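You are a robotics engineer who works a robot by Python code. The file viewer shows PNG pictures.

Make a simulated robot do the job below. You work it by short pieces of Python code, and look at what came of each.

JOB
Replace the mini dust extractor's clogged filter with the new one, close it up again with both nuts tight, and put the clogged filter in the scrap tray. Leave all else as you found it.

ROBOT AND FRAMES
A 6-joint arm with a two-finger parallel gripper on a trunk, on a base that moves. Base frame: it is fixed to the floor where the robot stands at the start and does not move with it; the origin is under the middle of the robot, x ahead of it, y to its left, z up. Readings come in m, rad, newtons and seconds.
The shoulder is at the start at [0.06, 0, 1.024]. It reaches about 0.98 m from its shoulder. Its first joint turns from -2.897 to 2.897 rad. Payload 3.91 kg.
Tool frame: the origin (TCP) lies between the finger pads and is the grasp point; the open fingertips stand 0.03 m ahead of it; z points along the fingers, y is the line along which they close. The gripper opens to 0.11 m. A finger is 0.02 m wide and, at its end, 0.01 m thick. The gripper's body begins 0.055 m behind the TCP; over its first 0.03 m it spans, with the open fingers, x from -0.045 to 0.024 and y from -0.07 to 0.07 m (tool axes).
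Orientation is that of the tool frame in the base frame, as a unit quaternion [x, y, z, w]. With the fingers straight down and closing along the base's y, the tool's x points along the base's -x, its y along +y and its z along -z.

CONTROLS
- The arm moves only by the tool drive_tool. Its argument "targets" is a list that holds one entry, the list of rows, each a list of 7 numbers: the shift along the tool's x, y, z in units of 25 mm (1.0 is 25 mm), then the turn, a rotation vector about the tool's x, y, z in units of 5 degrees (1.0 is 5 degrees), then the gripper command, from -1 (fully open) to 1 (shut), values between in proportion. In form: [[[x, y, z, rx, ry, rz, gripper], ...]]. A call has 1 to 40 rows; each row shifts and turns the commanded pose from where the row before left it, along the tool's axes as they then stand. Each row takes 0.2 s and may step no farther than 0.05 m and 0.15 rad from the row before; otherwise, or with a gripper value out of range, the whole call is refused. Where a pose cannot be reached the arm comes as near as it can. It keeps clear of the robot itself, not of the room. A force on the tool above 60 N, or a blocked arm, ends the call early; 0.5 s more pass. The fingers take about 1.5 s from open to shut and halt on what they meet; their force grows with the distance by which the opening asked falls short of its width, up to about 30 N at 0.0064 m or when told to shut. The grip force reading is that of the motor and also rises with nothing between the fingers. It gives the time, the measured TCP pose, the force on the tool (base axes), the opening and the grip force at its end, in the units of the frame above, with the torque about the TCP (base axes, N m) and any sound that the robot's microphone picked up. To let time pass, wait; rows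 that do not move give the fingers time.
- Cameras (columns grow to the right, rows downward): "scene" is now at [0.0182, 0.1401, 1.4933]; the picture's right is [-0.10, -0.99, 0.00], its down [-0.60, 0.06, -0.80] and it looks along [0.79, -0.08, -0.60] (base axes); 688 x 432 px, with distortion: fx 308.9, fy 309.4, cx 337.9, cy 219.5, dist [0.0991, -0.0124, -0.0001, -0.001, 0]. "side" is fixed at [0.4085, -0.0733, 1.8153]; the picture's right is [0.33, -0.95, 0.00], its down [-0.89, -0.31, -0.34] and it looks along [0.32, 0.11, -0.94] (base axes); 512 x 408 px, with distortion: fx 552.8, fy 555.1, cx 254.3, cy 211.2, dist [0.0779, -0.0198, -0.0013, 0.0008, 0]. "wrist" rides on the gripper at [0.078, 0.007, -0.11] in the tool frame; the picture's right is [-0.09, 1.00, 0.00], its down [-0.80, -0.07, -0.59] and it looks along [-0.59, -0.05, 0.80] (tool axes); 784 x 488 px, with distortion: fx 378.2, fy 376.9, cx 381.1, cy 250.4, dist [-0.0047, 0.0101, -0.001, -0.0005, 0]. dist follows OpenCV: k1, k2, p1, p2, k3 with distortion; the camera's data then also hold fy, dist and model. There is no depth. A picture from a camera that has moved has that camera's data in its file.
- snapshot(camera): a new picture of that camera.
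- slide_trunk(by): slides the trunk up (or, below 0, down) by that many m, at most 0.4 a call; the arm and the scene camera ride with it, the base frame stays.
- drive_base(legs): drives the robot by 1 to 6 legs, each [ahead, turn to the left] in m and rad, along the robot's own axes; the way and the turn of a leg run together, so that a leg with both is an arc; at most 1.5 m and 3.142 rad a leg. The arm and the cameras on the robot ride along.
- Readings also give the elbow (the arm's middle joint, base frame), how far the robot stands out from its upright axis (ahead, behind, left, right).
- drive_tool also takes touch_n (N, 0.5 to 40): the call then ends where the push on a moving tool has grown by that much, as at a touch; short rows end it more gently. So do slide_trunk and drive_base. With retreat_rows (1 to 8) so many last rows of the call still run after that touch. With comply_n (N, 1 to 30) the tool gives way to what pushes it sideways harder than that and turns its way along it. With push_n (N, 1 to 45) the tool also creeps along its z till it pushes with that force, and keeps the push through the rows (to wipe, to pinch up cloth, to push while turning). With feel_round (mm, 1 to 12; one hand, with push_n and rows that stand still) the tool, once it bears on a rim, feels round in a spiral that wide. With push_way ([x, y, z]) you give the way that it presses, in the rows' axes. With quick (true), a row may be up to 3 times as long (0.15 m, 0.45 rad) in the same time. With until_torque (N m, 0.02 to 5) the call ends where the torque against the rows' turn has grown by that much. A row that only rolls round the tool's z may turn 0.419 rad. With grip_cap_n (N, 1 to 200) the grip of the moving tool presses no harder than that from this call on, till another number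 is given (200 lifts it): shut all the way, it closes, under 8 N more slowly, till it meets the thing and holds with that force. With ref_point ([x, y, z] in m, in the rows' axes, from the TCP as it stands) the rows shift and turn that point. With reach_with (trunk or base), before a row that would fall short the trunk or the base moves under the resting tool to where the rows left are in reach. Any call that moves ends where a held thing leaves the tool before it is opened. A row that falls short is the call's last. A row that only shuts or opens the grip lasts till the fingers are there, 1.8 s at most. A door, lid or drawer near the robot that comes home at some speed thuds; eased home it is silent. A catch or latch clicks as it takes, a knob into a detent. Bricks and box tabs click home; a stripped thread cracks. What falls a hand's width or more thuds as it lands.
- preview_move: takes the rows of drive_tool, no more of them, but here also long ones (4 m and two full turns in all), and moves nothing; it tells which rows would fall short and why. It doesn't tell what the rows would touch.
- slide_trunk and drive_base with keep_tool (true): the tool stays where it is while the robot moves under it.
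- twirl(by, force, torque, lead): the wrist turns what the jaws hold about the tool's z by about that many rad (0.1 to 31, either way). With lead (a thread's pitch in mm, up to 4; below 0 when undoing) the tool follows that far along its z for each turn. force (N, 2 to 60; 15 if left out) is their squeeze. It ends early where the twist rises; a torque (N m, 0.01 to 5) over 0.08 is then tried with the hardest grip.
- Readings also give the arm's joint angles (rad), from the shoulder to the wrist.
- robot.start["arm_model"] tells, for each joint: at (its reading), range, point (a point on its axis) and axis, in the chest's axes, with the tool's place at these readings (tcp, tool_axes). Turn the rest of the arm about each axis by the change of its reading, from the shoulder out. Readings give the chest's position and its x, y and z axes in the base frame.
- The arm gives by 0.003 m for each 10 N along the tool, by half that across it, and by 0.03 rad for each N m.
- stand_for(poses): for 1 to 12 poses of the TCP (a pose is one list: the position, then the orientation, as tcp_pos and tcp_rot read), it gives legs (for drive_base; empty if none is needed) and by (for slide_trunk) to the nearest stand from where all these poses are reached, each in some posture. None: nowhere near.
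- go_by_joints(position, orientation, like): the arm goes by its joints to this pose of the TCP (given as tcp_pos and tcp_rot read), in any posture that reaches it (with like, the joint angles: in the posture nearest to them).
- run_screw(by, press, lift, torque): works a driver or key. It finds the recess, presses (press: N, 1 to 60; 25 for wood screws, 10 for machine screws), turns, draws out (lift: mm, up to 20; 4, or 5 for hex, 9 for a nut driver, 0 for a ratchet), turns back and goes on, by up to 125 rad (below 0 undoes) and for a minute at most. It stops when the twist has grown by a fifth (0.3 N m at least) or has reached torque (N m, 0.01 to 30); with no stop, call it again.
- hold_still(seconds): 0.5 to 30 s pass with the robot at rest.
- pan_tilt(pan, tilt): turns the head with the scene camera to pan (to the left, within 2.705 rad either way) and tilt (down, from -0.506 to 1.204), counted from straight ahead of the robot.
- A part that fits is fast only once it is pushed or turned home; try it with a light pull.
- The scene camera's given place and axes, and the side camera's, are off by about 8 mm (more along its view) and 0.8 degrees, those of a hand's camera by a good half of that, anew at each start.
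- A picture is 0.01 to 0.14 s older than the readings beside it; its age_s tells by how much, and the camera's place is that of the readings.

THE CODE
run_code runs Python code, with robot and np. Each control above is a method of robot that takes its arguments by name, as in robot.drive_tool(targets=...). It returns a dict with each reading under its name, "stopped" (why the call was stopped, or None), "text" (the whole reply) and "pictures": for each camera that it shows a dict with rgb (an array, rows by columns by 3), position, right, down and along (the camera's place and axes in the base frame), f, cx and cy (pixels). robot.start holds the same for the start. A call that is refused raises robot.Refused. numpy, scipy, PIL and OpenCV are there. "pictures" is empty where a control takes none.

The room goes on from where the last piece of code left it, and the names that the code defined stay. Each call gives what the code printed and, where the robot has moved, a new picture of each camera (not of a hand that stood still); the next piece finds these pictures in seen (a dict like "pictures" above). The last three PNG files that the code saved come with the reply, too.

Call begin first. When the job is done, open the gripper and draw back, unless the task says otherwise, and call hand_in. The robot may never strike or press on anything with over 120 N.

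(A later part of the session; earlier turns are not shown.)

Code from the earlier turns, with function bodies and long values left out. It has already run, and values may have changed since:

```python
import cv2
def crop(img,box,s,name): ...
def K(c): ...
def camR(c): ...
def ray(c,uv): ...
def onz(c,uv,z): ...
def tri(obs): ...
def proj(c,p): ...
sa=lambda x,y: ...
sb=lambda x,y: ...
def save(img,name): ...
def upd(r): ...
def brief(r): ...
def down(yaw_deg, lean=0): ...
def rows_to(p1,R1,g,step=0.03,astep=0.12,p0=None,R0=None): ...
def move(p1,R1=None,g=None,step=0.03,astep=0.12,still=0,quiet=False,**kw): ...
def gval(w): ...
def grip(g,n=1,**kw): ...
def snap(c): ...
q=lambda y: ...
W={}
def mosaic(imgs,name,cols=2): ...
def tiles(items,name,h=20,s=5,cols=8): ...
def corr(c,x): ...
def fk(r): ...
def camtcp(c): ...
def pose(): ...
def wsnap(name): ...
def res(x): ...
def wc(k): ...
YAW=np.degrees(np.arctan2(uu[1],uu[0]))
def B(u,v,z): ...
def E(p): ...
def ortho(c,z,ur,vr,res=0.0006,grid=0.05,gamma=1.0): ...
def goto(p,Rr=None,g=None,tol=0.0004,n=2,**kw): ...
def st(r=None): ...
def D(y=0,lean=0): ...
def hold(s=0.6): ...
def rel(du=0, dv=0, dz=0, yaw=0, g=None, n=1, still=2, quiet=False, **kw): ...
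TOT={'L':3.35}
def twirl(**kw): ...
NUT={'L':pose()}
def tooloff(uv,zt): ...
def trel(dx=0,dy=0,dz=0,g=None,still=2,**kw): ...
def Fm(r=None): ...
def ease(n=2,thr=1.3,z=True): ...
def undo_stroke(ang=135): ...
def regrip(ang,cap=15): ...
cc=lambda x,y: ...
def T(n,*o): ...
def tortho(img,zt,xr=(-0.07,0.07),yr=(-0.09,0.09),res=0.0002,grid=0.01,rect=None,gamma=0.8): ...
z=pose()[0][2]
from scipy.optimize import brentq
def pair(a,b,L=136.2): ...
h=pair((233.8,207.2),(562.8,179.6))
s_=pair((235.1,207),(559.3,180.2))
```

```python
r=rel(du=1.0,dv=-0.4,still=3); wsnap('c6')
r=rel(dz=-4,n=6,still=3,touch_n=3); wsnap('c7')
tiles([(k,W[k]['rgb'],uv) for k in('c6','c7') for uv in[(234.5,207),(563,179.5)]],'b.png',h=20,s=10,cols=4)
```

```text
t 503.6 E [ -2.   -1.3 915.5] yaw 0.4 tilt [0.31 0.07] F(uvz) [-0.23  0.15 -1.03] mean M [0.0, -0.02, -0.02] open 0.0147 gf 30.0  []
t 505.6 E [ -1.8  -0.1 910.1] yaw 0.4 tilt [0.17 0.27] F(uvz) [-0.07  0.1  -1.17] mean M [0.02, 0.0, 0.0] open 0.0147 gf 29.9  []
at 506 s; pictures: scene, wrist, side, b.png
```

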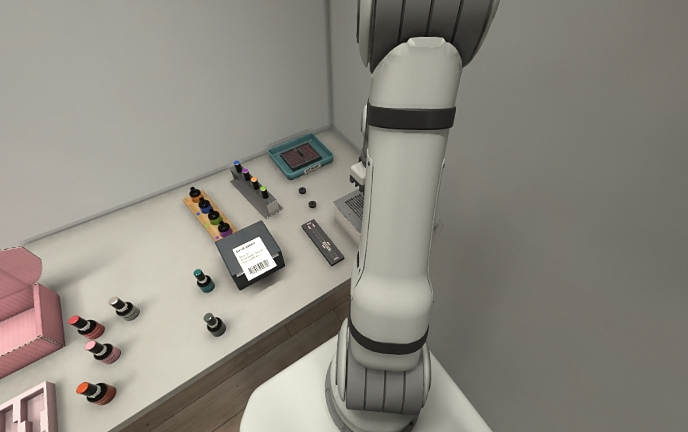

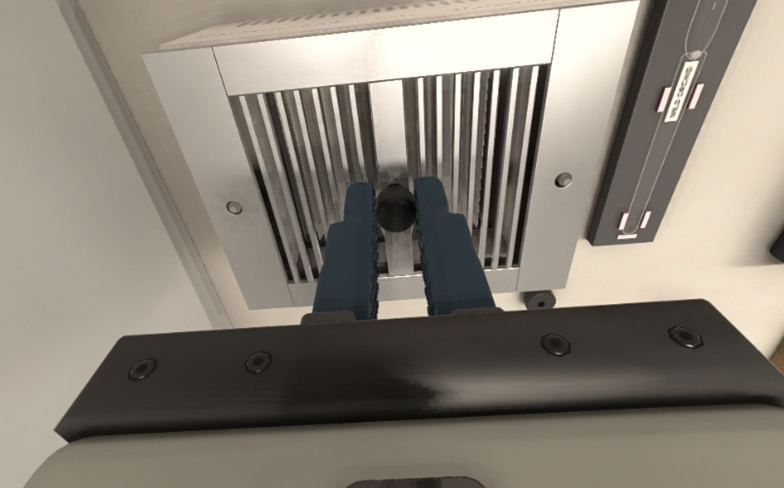

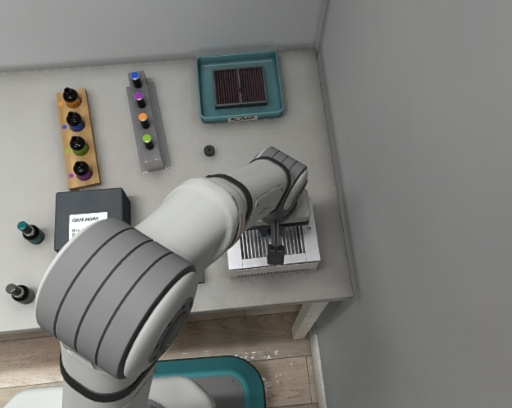

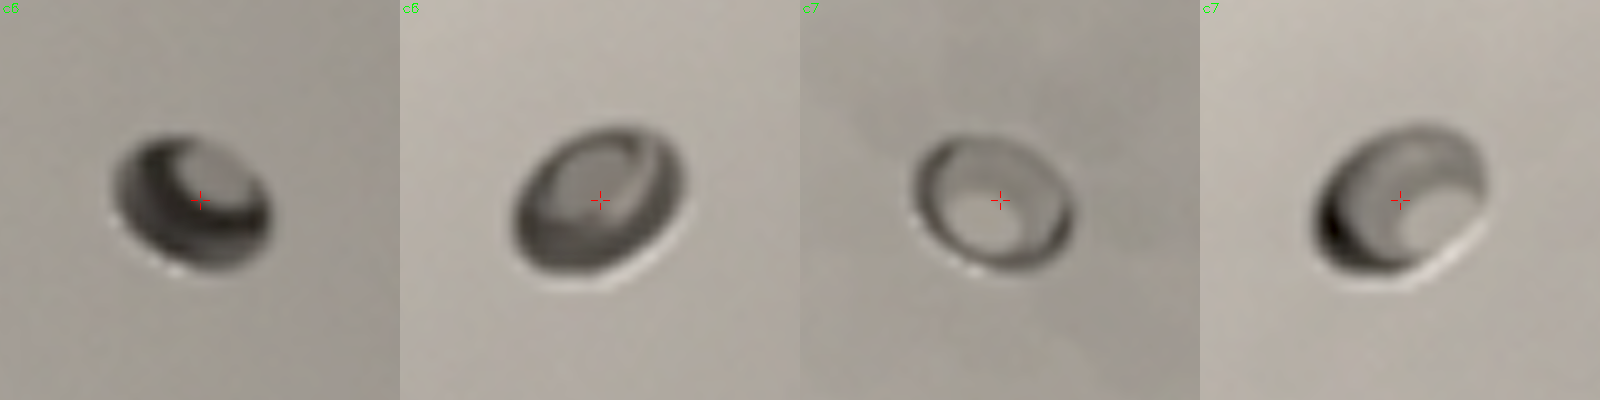

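```python
r=rel(dz=-11,n=14,still=0,touch_n=4); hold(); wsnap('c8')
if pose()[0][2]<0.9045:
    rel(g=gval(0.032),still=4); wsnap('c9'); rel(dz=42,n=5); wsnap('c10')
    save(ortho(wc('c10'),0.8695,(-0.075,0.075),(-0.1,0.1),res=0.00015,grid=0.02),'a.png')
    mosaic([W[k]['rgb'][:330] for k in('k1','c9')],'b.png',1)
```

```text
t 508.8 E [ -1.7  -0.7 902.8] yaw 0.4 tilt [0.18 0.08] F(uvz) [-1.57  1.61  0.6 ]  M [-0.06, -0.01, 0.05] open 0.0147 gf 30.4 stopped in row 13: the force on the tool changed by as much as was asked; the commanded pose now lies on the row's line, as far along as the tool got []
t 509.4 E [ -1.5  -0.5 902.8] yaw 0.3 tilt [0.22 0.13] F(uvz) [-0.41  0.11  0.94] mean M [0.07, 0.03, 0.07] open 0.0147 gf 29.7  []
t 510.9 E [ -1.5  -0.7 902.8] yaw 0.3 tilt [0.21 0.14] F(uvz) [ 0.13 -0.14  0.24] mean M [0.0, 0.02, 0.0] open 0.0317 gf 0.1  []
t 512.4 E [ -1.8  -0.6 945.4] yaw 0.4 tilt [0.27 0.04] F(uvz) [0.42 0.38 0.65] mean M [0.01, 0.0, -0.04] open 0.0317 gf 0.0  []
at 512 s; pictures: scene, wrist, side, a.png, b.png
```

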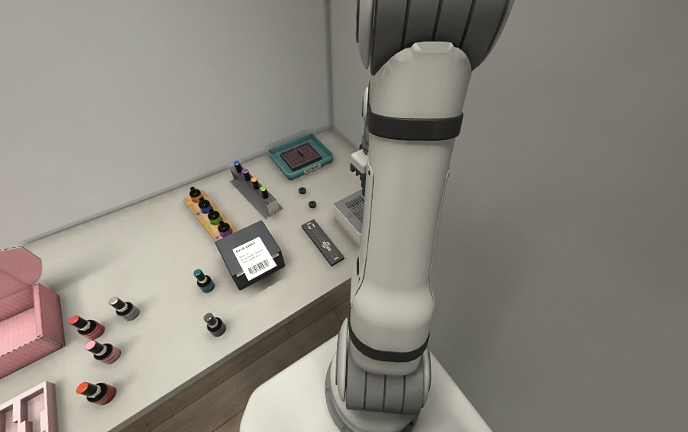

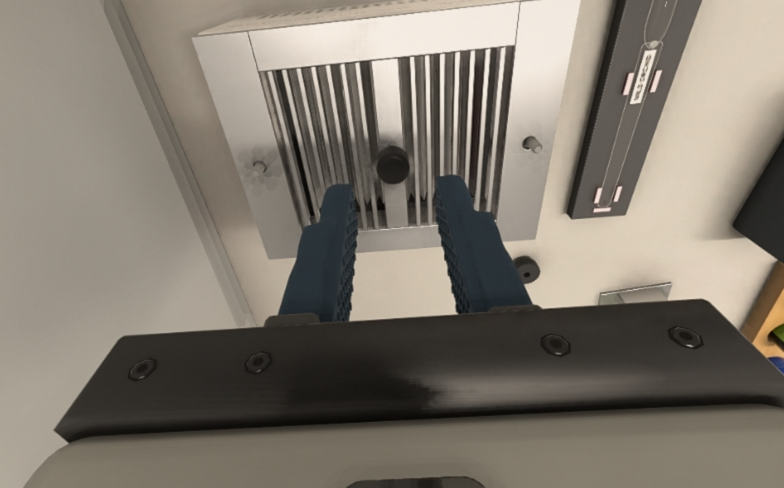

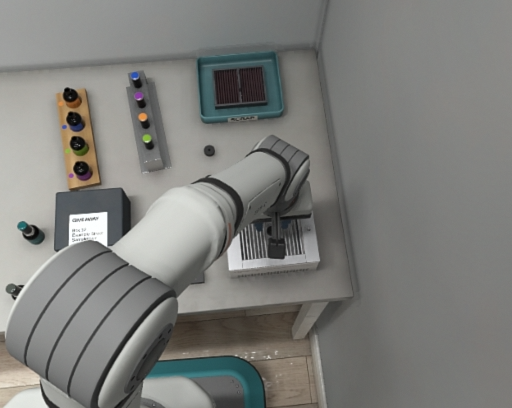

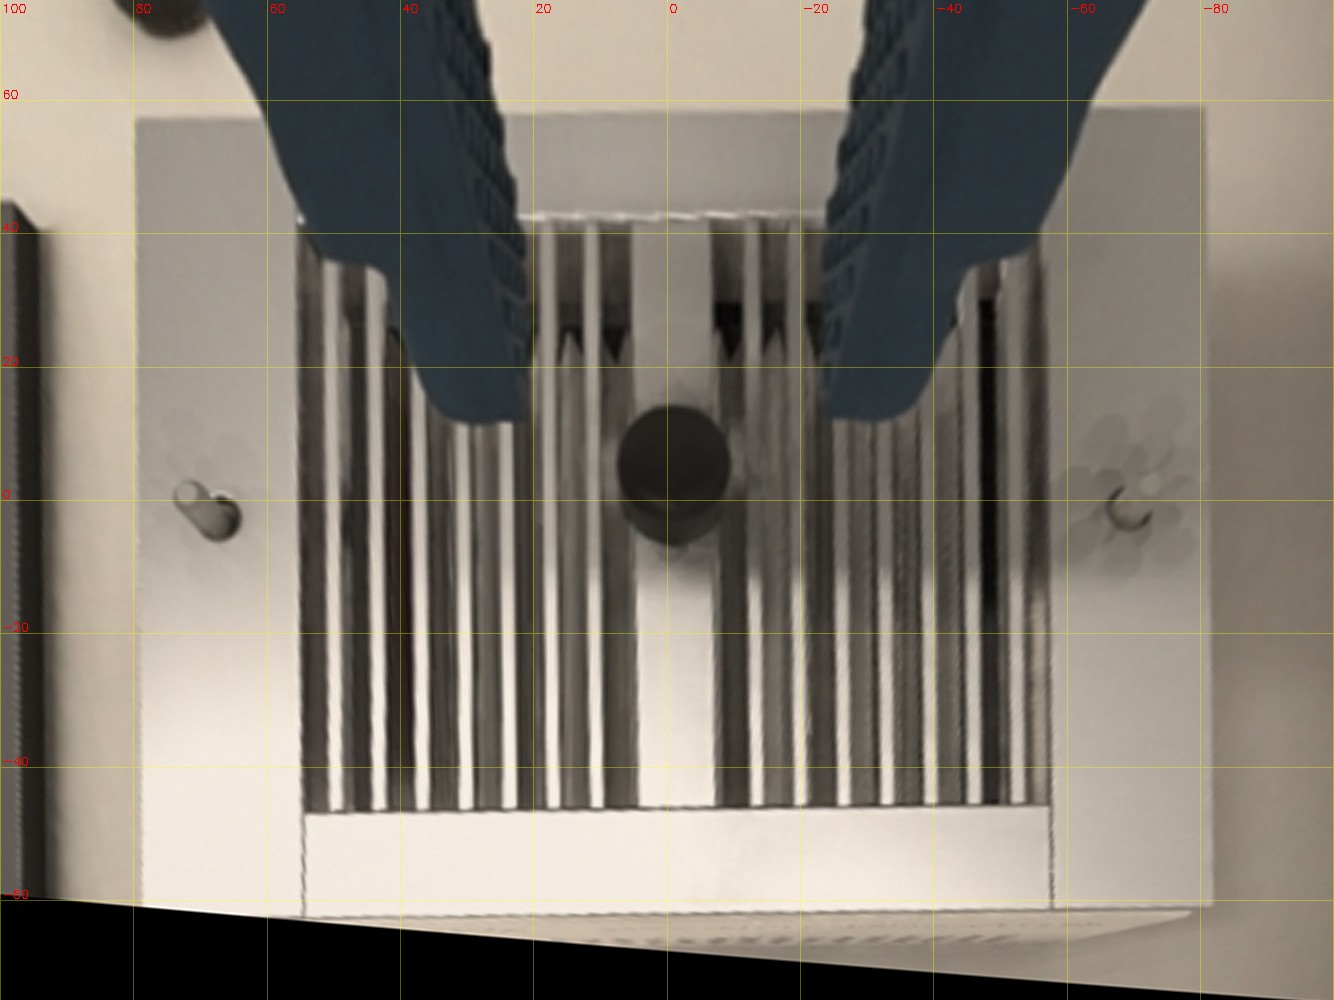

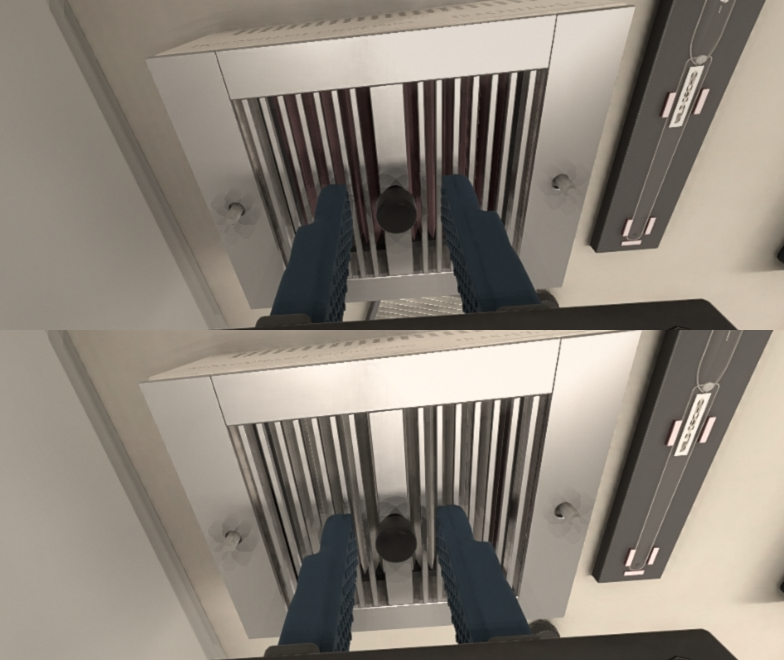

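```python
pn=E(NUT['L'][0])
move(B(pn[0],pn[1],0.945),D(0),g=gval(0.036),quiet=True)
goto(B(pn[0],pn[1],0.865),D(0),n=1,step=0.015)
goto(B(pn[0],pn[1],0.8338),D(0),step=0.005,touch_n=3,n=1); wsnap('a0')
tiles([(k,W[k]['rgb'],(396,212)) for k in('a0',)],'a.png',h=50,s=7,cols=1)
```

```text
t 516.2 E [134.6 104.2 865.4] yaw -0.0 tilt [ 0.06 -0.09] F(uvz) [ 0.22  0.01 -0.9 ]  M [0.0, 0.0, -0.02] open 0.0359 gf 0.1  []
t 518.9 E [134.2 103.7 834.3] yaw -0.1 tilt [-0.09  0.36] F(uvz) [ 0.04  0.09 -0.6 ]  M [-0.01, 0.01, 0.04] open 0.0359 gf 0.0  []
at 519 s; pictures: scene, wrist, side, a.png
```

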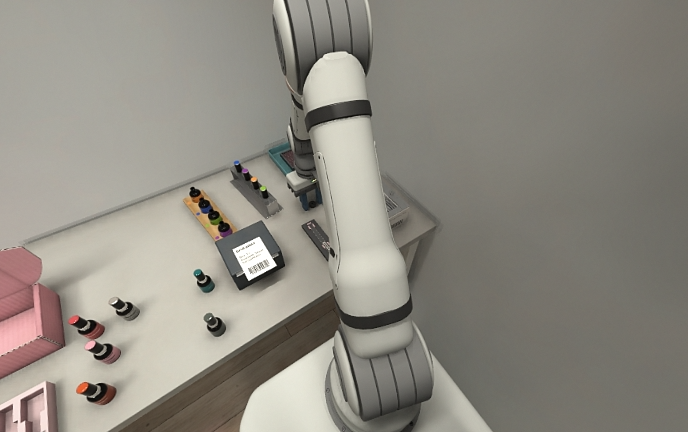

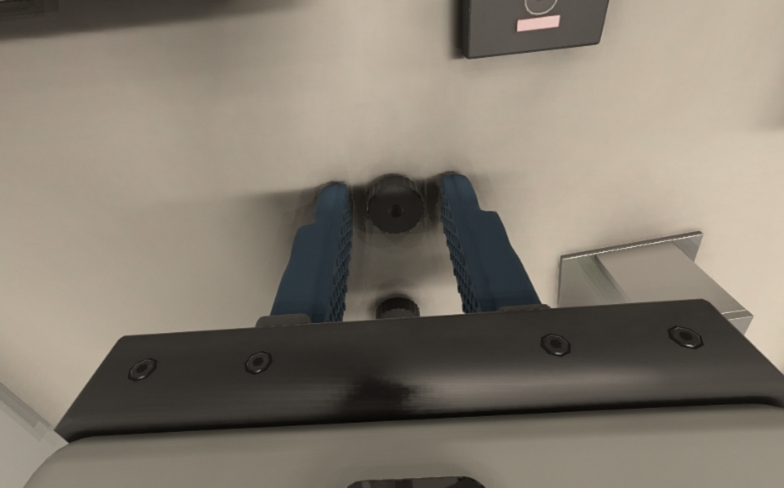

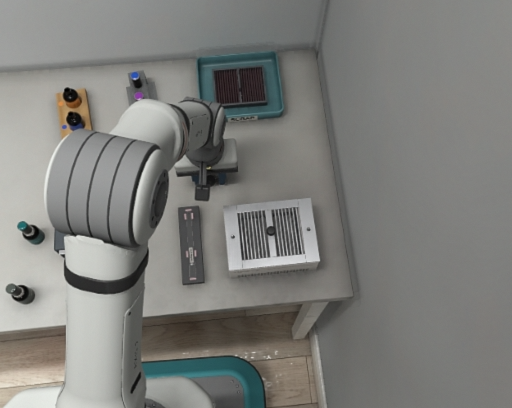

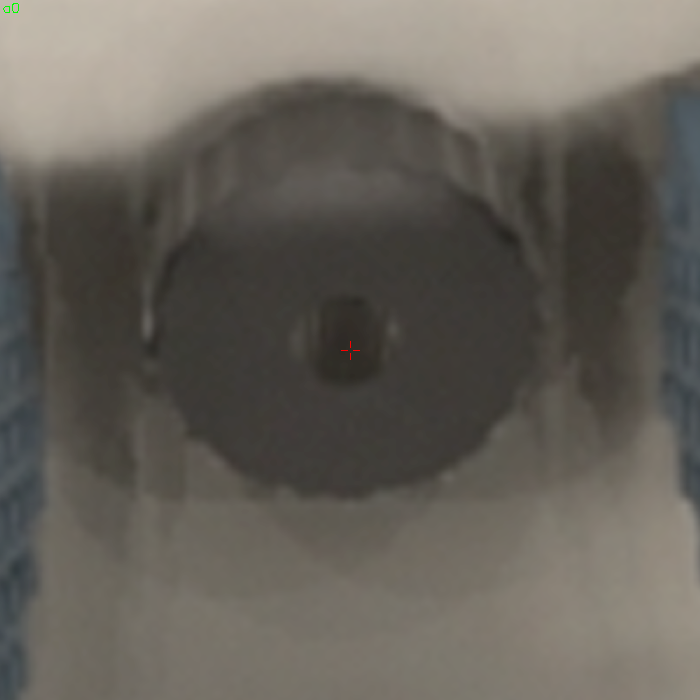

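```python
print(tooloff((395.4,210.7),0.0218))
r=grip(1.0,grip_cap_n=8); rel(still=5,grip_cap_n=20)
rel(dz=10,n=3,quiet=True); rel(dz=105,n=5,quiet=True)
move(B(-0.0029,0.0678,0.95),D(0.6),quiet=True)
goto(B(-0.0029,0.0678,0.938),D(0.6),n=1); wsnap('a1')
def covview(k,side,res=0.00015,zc=0.8695,yawt=0):
    # cover plane seen in the tool frame, with the outline it would have if the stud were on the tool's axis
    z=W[k]['fk'][0][2]; xr=(-0.066,0.066); yr=(-0.05,0.05)
    im=tortho(W[k]['rgb'],z-zc,xr,yr,res); ov=im.copy()
    a=np.radians(yawt)
    def P(u,v):
        v=v-side*0.068; x=-(u*np.cos(a)+v*np.sin(a)); y=-u*np.sin(a)+v*np.cos(a)
        return (int(round((yr[1]-y)/res)),int(round((x-xr[0])/res)))
    for hu,hv in[(0.06,0.08),(0.044,0.0558)]:
        pts=[P(hu,hv),P(hu,-hv),P(-hu,-hv),P(-hu,hv)]
        for i in range(4): cv2.line(ov,pts[i],pts[(i+1)%4],(0,255,0),1)
    cv2.circle(ov,P(0,side*0.068),int(0.0033/res),(0,255,0),1)
    return cv2.addWeighted(im,.5,ov,.5,0)
z=pose()[0][2]
save(np.hstack([covview('a1',1),tortho(W['a1']['rgb'],0.0218,(-0.033,0.033),(-0.025,0.025),0.000075,rect=[(0.011,0.011),(0.0027,0.0027)],gamma=0.5)[:880]]),'a.png')
save(tortho(W['a1']['rgb'],z-0.879,(-0.015,0.015),(-0.015,0.015),0.00005,rect=[(0.0017,0.0017)]),'b.png')
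```

```text
[-0.1607 -0.3838 21.8   ]
t 520.5 pos [0.7782, 0.1505, 0.8335] rot [-0.22, 0.976, 0.002, 0.002] F [0.5, -0.3, 0.5] M [0.04, -0.02, 0.0] open 0.0213 gf 6.5 stopped None
    ['mean force: [0.14, 0.16, 0.1]', "joints allow a turn about the tool's z of: [3.316, -2.618]"]
t 521.8 E [135.3 103.8 834.6] yaw 0.4 tilt [0.35 0.05] F(uvz) [-0.18 -0.1   0.59] mean M [-0.02, -0.04, -0.02] open 0.0207 gf 17.2  []
t 527.2 E [ -2.2  67.  937.4] yaw 0.3 tilt [-0.21  0.04] F(uvz) [0.57 0.51 0.1 ]  M [0.02, 0.02, -0.01] open 0.0207 gf 17.8  []
Traceback (most recent call last):
  File "code62", line 21, in <module>
    save(np.hstack([covview('a1',1),tortho(W['a1']['rgb'],0.0218,(-0.033,0.033),(-0.025,0.025),0.000075,rect=[(0.011,0.011),(0.0027,0.0027)],gamma=0.5)[:880]]),'a.png')
         ~~~~~~~~~^^^^^^^^^^^^^^^^^^^^^^^^^^^^^^^^^^^^^^^^^^^^^^^^^^^^^^^^^^^^^^^^^^^^^^^^^^^^^^^^^^^^^^^^^^^^^^^^^^^^^^^^^^^^^^^^^^^^^^^^^^^^^^^^^^^^^^^^^^^^^
ValueError: all the input array dimensions except for the concatenation axis must match exactly, but along dimension 0, the array at index 0 has size 881 and the array at index 1 has size 880
at 527 s; pictures: scene, wrist, side
```

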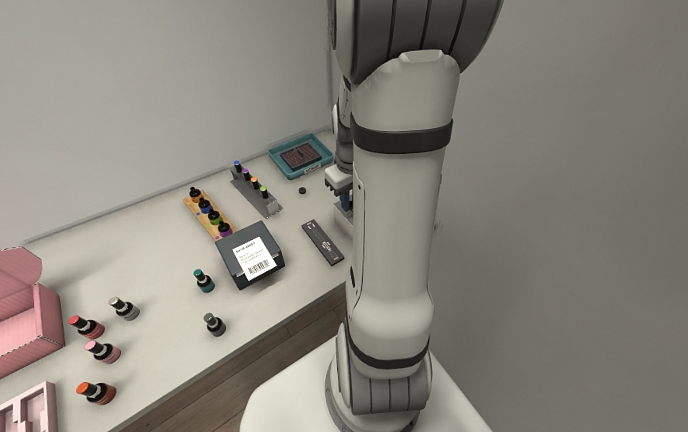

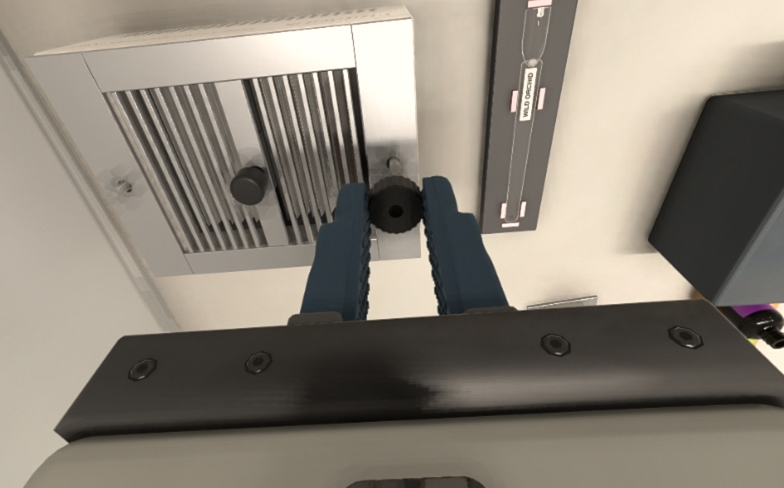

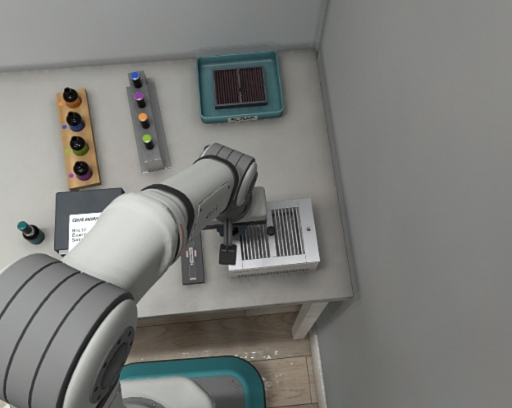

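```python
def hst(ims):
    h=max(i.shape[0] for i in ims); return np.hstack([np.pad(i,((0,h-i.shape[0]),(0,4),(0,0))) for i in ims])
z=pose()[0][2]
save(hst([covview('a1',1),tortho(W['a1']['rgb'],0.0218,(-0.02,0.02),(-0.02,0.02),0.00006,rect=[(0.011,0.011),(0.0027,0.0027)],gamma=0.5),tortho(W['a1']['rgb'],z-0.879,(-0.015,0.015),(-0.01,0.01),0.00005,rect=[(0.0017,0.0017)])]),'a.png')
```

```text
at 527 s; pictures: a.png
```

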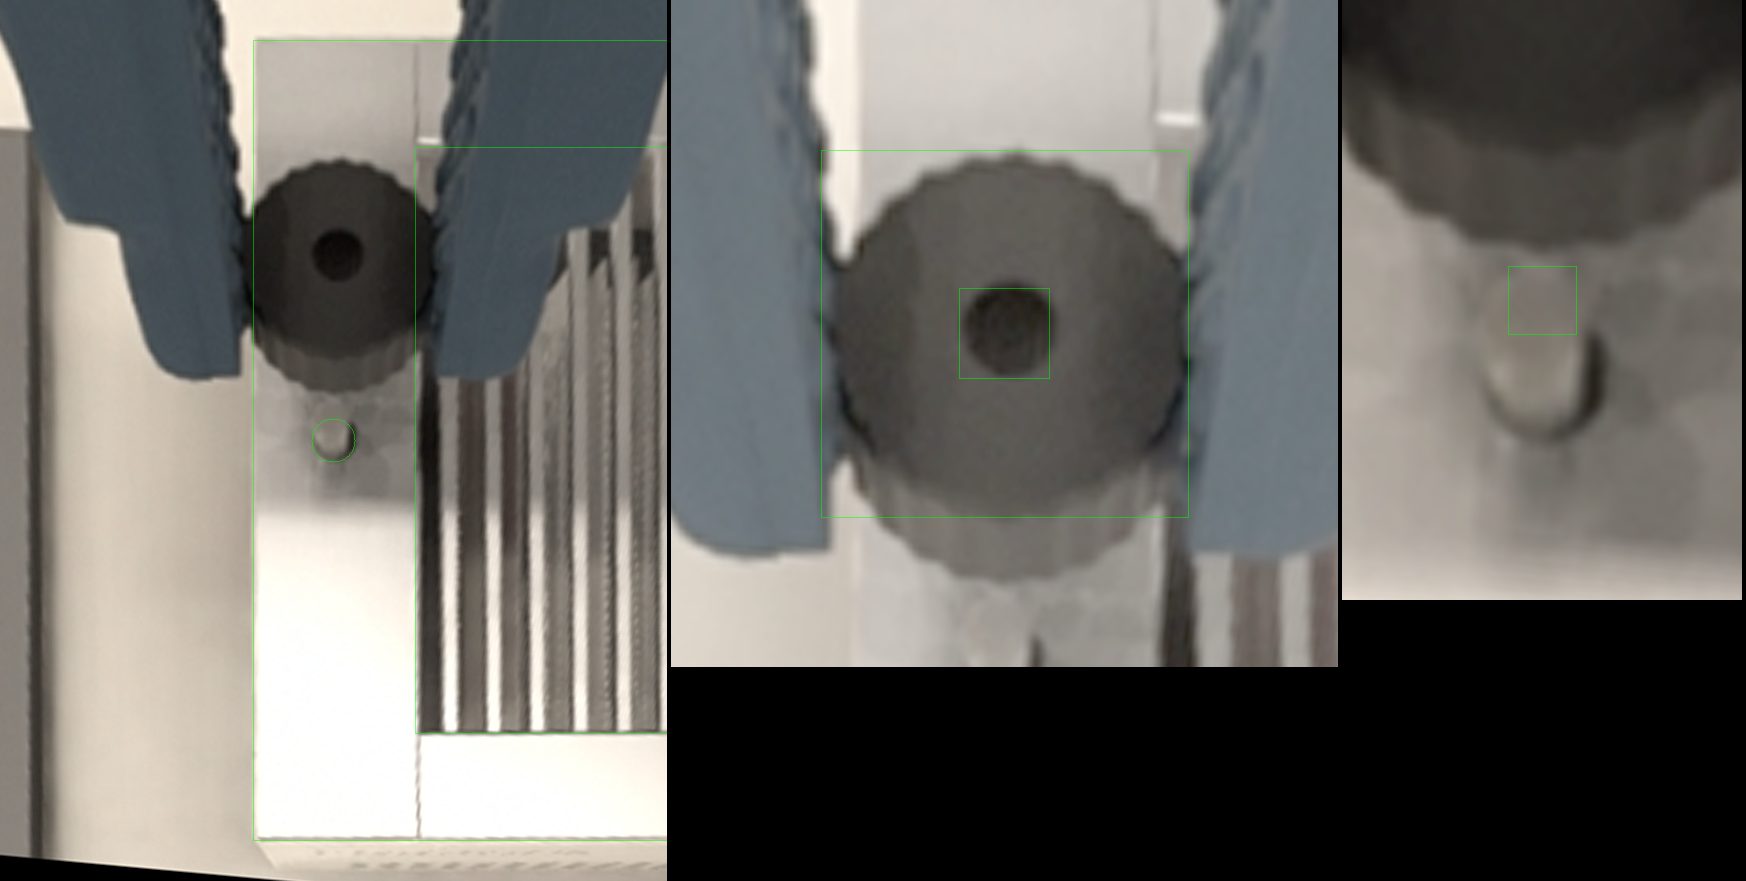

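```python
r=rel(du=-0.2,dv=0.7,dz=-22,n=8,still=3,touch_n=3); wsnap('a2')
save(covview('a2',1,res=0.0001),'a.png')
```

```text
t 529.5 E [ -1.9  66.9 916.2] yaw 0.3 tilt [-0.2   0.04] F(uvz) [ 0.21 -0.07 -0.07] mean M [-0.02, -0.04, 0.01] open 0.0207 gf 17.4  []
at 530 s; pictures: scene, wrist, side, a.png
```

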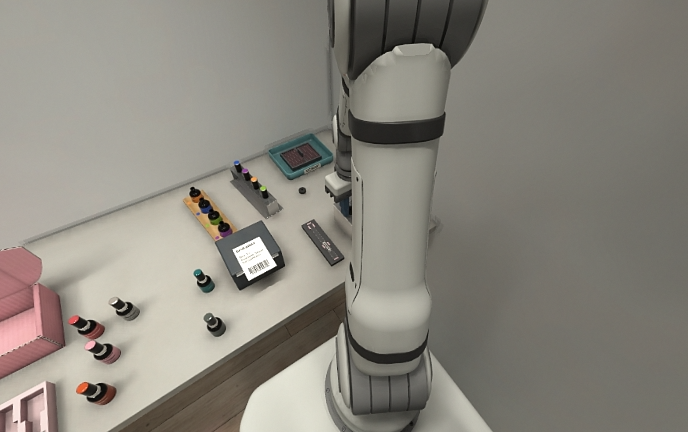

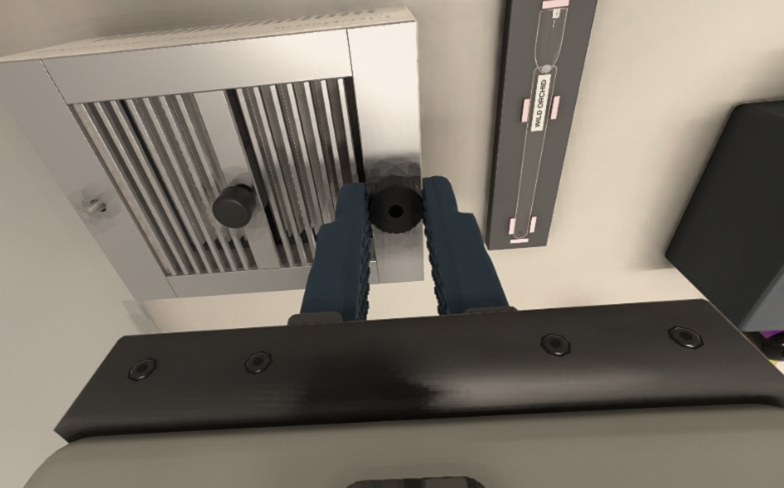

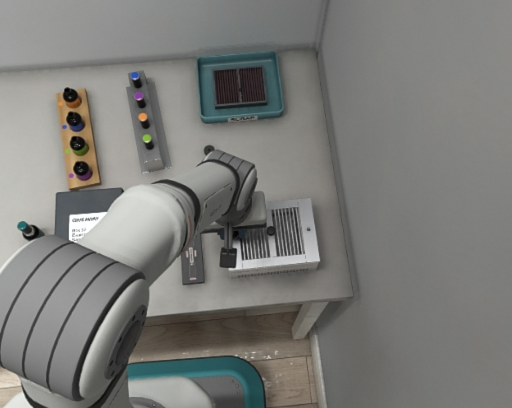

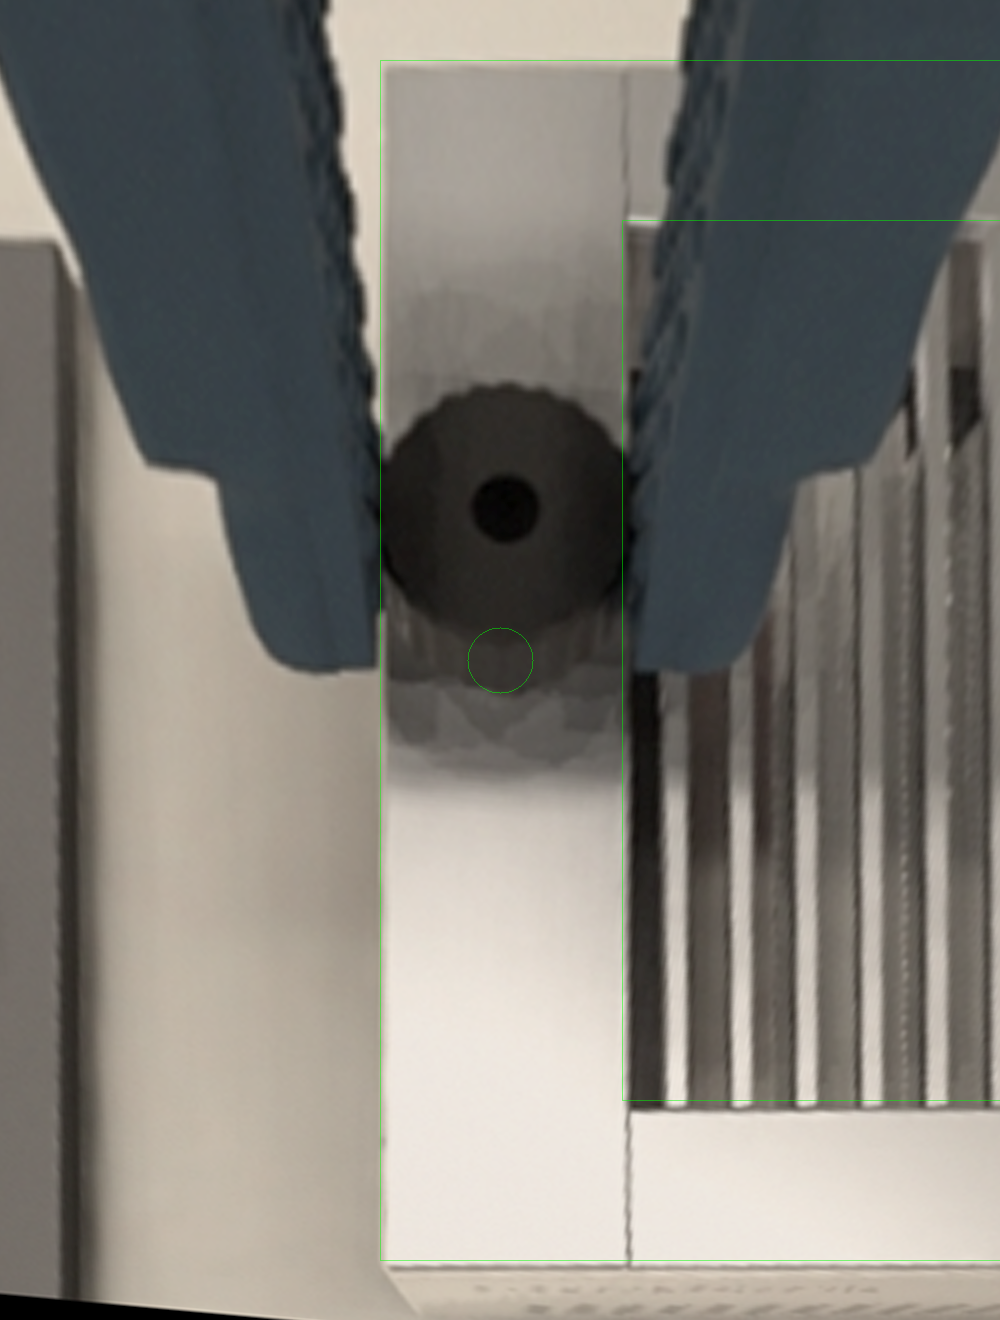

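```python
r=rel(du=-1.1,dv=0.65,dz=-1.5,n=1,still=3); wsnap('a3')
r=rel(dz=-6,n=10,still=3,touch_n=2.5); wsnap('a4')
save(hst([covview('a3',1,res=0.00013),covview('a4',1,res=0.00013)]),'a.png')
```

```text
t 530.4 E [ -2.8  67.4 915. ] yaw 0.3 tilt [-0.1  -0.01] F(uvz) [0.12 0.03 0.14] mean M [-0.03, -0.01, 0.02] open 0.0207 gf 17.5  []
t 532.2 E [ -3.6  68.7 912.5] yaw 0.5 tilt [-0.25  0.07] F(uvz) [-0.85  0.06  0.4 ]  M [0.01, 0.01, -0.02] open 0.0207 gf 17.7 stopped in row 6: the force on the tool changed by as much as was asked; the commanded pose now lies on the row's line, as far along as the tool got []
at 532 s; pictures: scene, wrist, side, a.png
```

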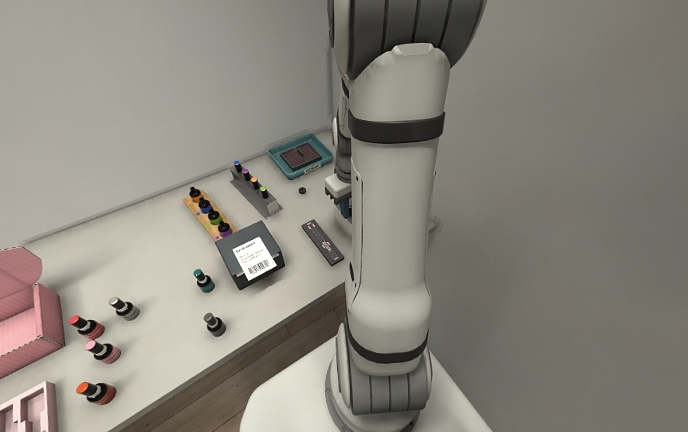

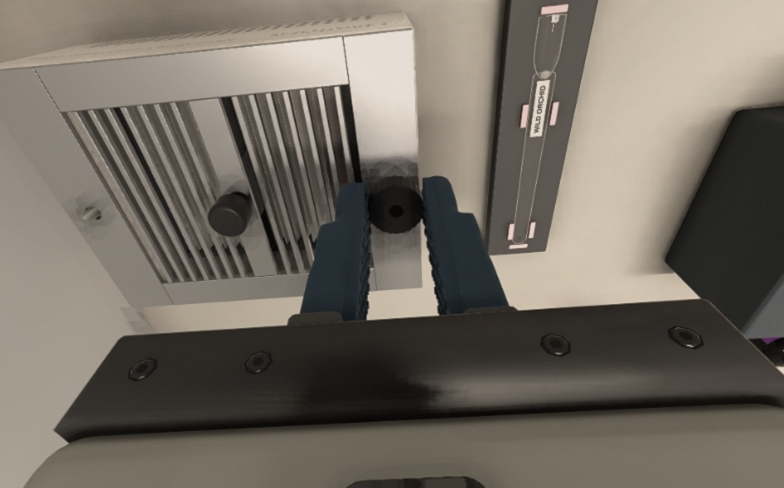

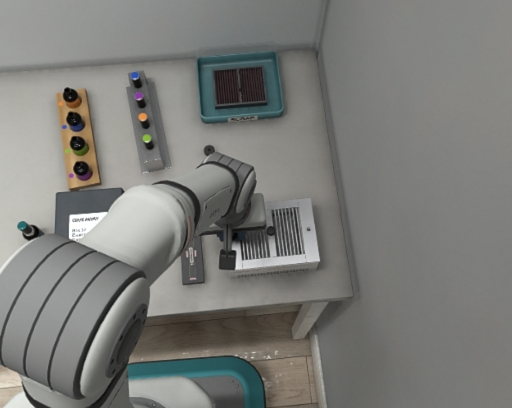

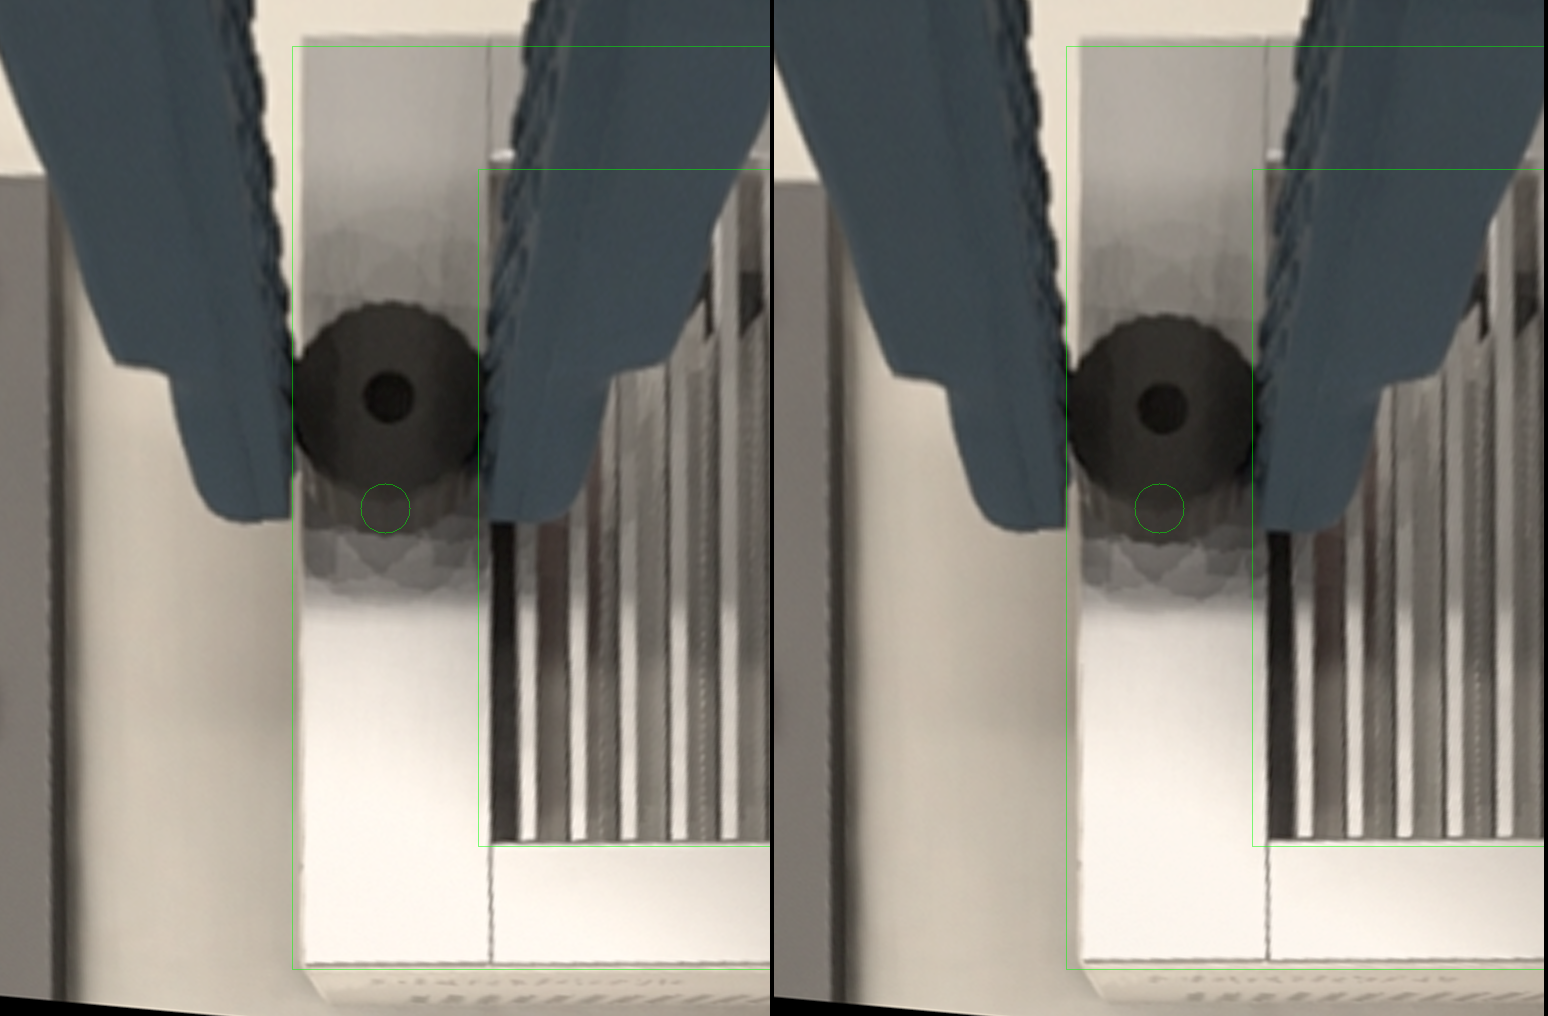

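```python
r=rel(du=0.5,dv=-0.7,dz=0.0,n=1,still=3); wsnap('a5')
r=rel(dz=-4,n=8,still=3,touch_n=3); wsnap('a6')
save(hst([covview('a5',1,res=0.00013),covview('a6',1,res=0.00013)]),'a.png')
```

```text
t 533.0 E [ -2.   67.8 912.7] yaw 0.5 tilt [-0.15  0.02] F(uvz) [-0.18  0.11 -0.14] mean M [-0.01, 0.03, 0.0] open 0.0207 gf 17.7  []
t 535.4 E [ -2.4  68.  907.1] yaw 0.4 tilt [-0.25  0.07] F(uvz) [ 0.09  0.2  -0.14] mean M [-0.01, -0.01, 0.03] open 0.0207 gf 17.2  []
at 535 s; pictures: scene, wrist, side, a.png
```

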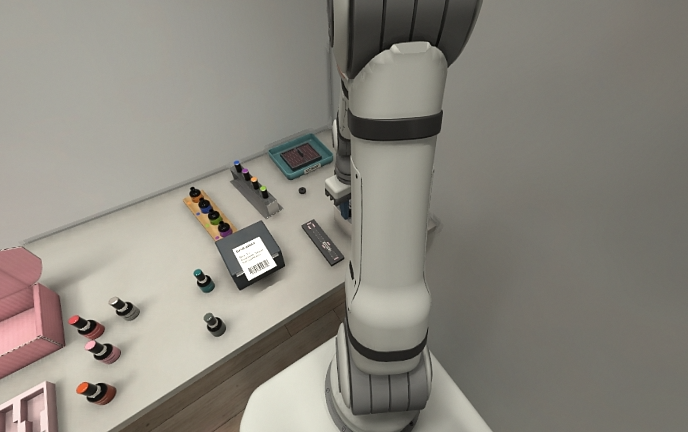

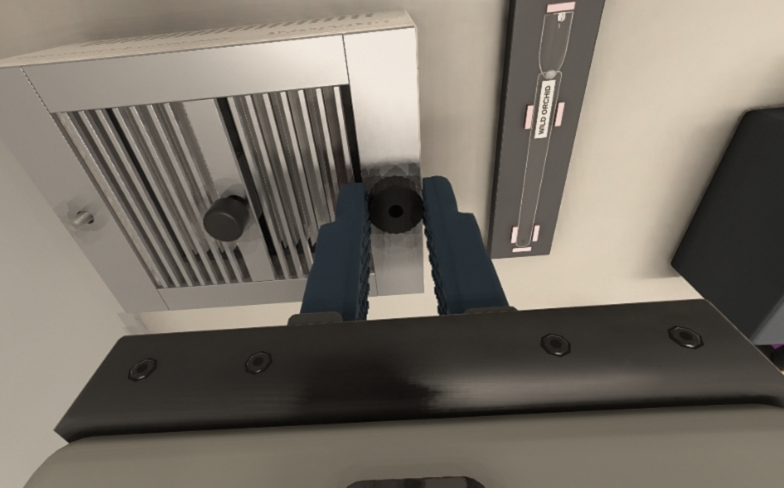

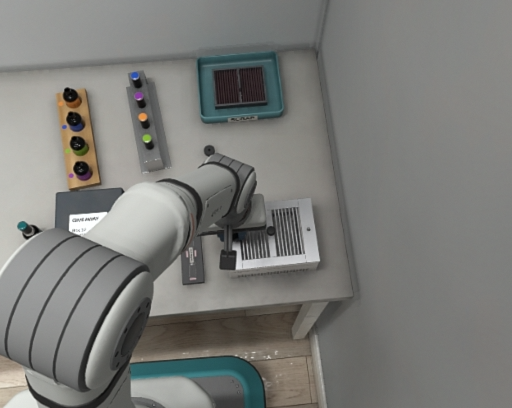

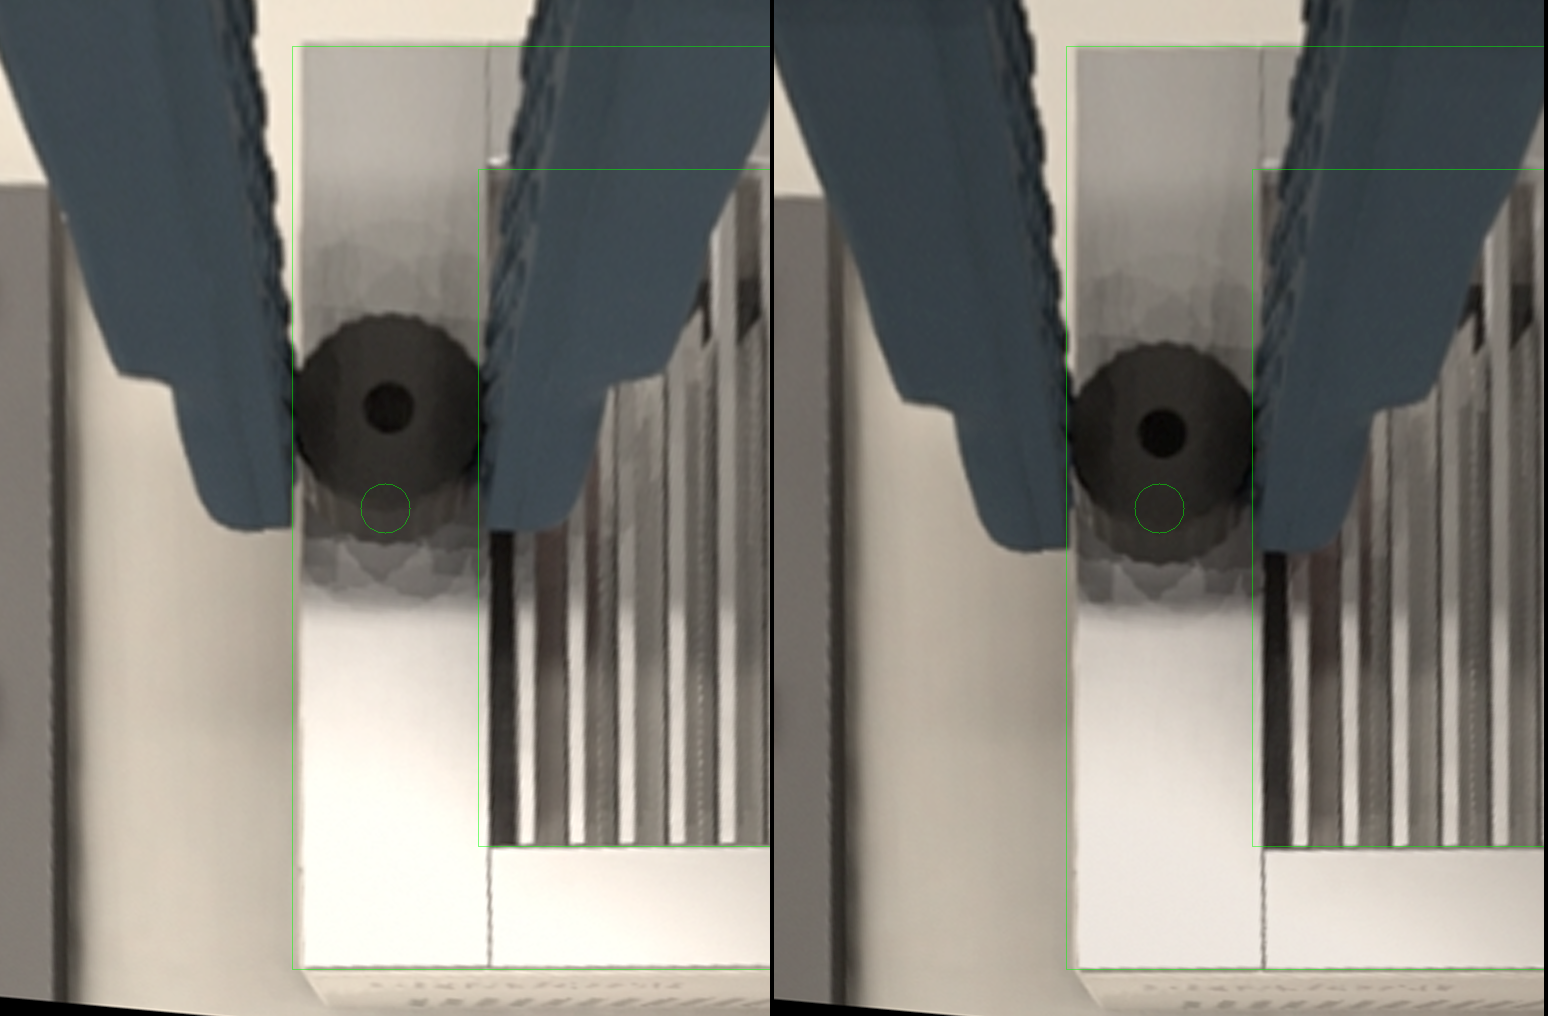

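```python
r=rel(dz=-4,n=8,still=0,touch_n=3); hold(); print(ease(z=False))
def press(target=2.5,n=4):
    for i in range(n):
        F=Fm()
        if abs(F[2]-target)<1.0 and np.hypot(F[0],F[1])<1.3: break
        rel(F[0]*0.15,F[1]*0.15,float(np.clip((F[2]-target)*0.3,-0.7,1.0)),still=4,quiet=True)
    return Fm()
print(press()); st(); wsnap('a7')
r=rel(yaw=60,n=6,still=4); print(press()); st()
```

```text
t 537.2 E [ -1.4  67.6 906. ] yaw 0.5 tilt [-0.05 -0.04] F(uvz) [-0.43  0.97 -1.5 ]  M [0.0, 0.01, 0.0] open 0.0207 gf 17.6 stopped in row 6: the force on the tool changed by as much as was asked; the commanded pose now lies on the row's line, as far along as the tool got []
t 537.8 E [ -1.4  67.6 906. ] yaw 0.5 tilt [-0.05 -0.04] F(uvz) [ 0.04  0.92 -0.98] mean M [0.02, 0.0, -0.02] open 0.0207 gf 17.0  []
[ 0.0401  0.9184 -0.98  ]
[-0.7999  0.2717  3.01  ]
t 541.0 E [ -1.6  68.  905.8] yaw 0.9 tilt [ 0.04 -0.02] F(uvz) [-0.8   0.27  3.01] mean M [-0.03, 0.04, -0.01] open 0.0207 gf 17.6  []
t 543.1 E [ -2.   68.1 905.3] yaw 60.5 tilt [0.14 0.18] F(uvz) [-0.83  0.03  0.31] mean M [0.0, 0.03, -0.04] open 0.0209 gf 18.6  []
[-0.3871 -0.074   3.21  ]
t 545.3 E [ -2.2  68.2 905.4] yaw 60.5 tilt [0.15 0.18] F(uvz) [-0.39 -0.07  3.21] mean M [-0.01, 0.07, 0.01] open 0.0209 gf 17.8  []
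at 545 s; pictures: scene, wrist, side
```

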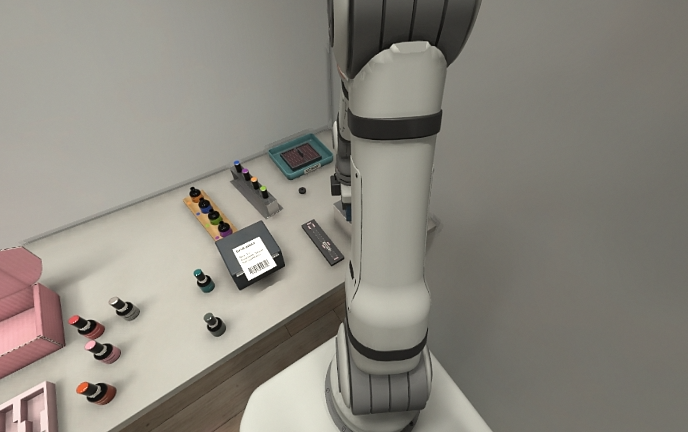

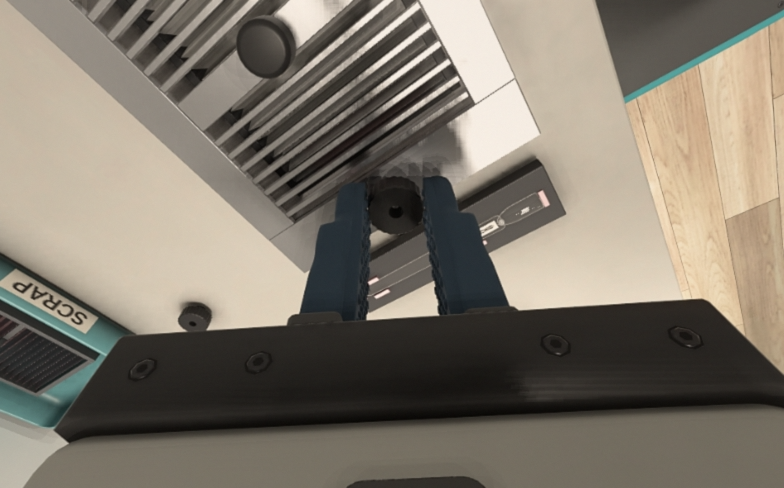

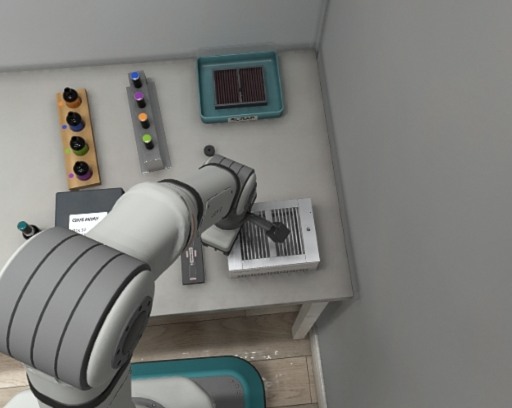

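```python
def cw(ang,tq=0.08,per=10,lead=0.8):
    y0=yawnow()
    r=rel(dz=-lead*ang/360,yaw=-ang,n=int(np.ceil(ang/per)),still=3,until_torque=tq)
    d=(y0-yawnow())%360
    if d>350: d-=360
    return r,d
def yawnow():
    x=-pose()[1].apply([1,0,0]); return np.degrees(np.arctan2(x[1],x[0]))-YAW
TOT['Lon']=0
for i in range(2):
    r,d=cw(120); TOT['Lon']+=d; print(d,press(2.0))
    if r['stopped']: break
rel(dz=1.6,still=4); rel(dz=-1.2,still=4)
wsnap('a8'); tiles([(k,W[k]['rgb'],(396,212)) for k in('a7','a8')],'a.png',h=50,s=7,cols=2)
```

```text
t 548.4 E [ -2.4  66.6 904.9] yaw -59.5 tilt [ 0.29 -0.16] F(uvz) [-0.34 -0.11  3.39] mean M [-0.04, 0.01, -0.01] open 0.0209 gf 17.9  []
119.98644865904299 [-0.0033  0.1118  1.45  ]
t 554.8 E [ -2.   67.3 904.4] yaw -179.4 tilt [-0.06  0.04] F(uvz) [-1.91  1.47  0.83] mean M [-0.08, 0.02, 0.03] open 0.0209 gf 18.0  []
120.09153469520297 [-0.0853 -0.4454  0.32  ]
t 560.3 E [ -2.3  67.4 904.4] yaw -179.2 tilt [-0.08  0.05] F(uvz) [-0.34 -0.21 -5.14] mean M [-0.01, 0.03, 0.02] open 0.0209 gf 17.8  []
t 561.4 E [ -2.5  67.5 904.5] yaw -179.2 tilt [-0.08  0.05] F(uvz) [-0.47  0.13 -3.11] mean M [0.02, 0.01, 0.01] open 0.0209 gf 17.6  []
at 561 s; pictures: scene, wrist, side, a.png
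```

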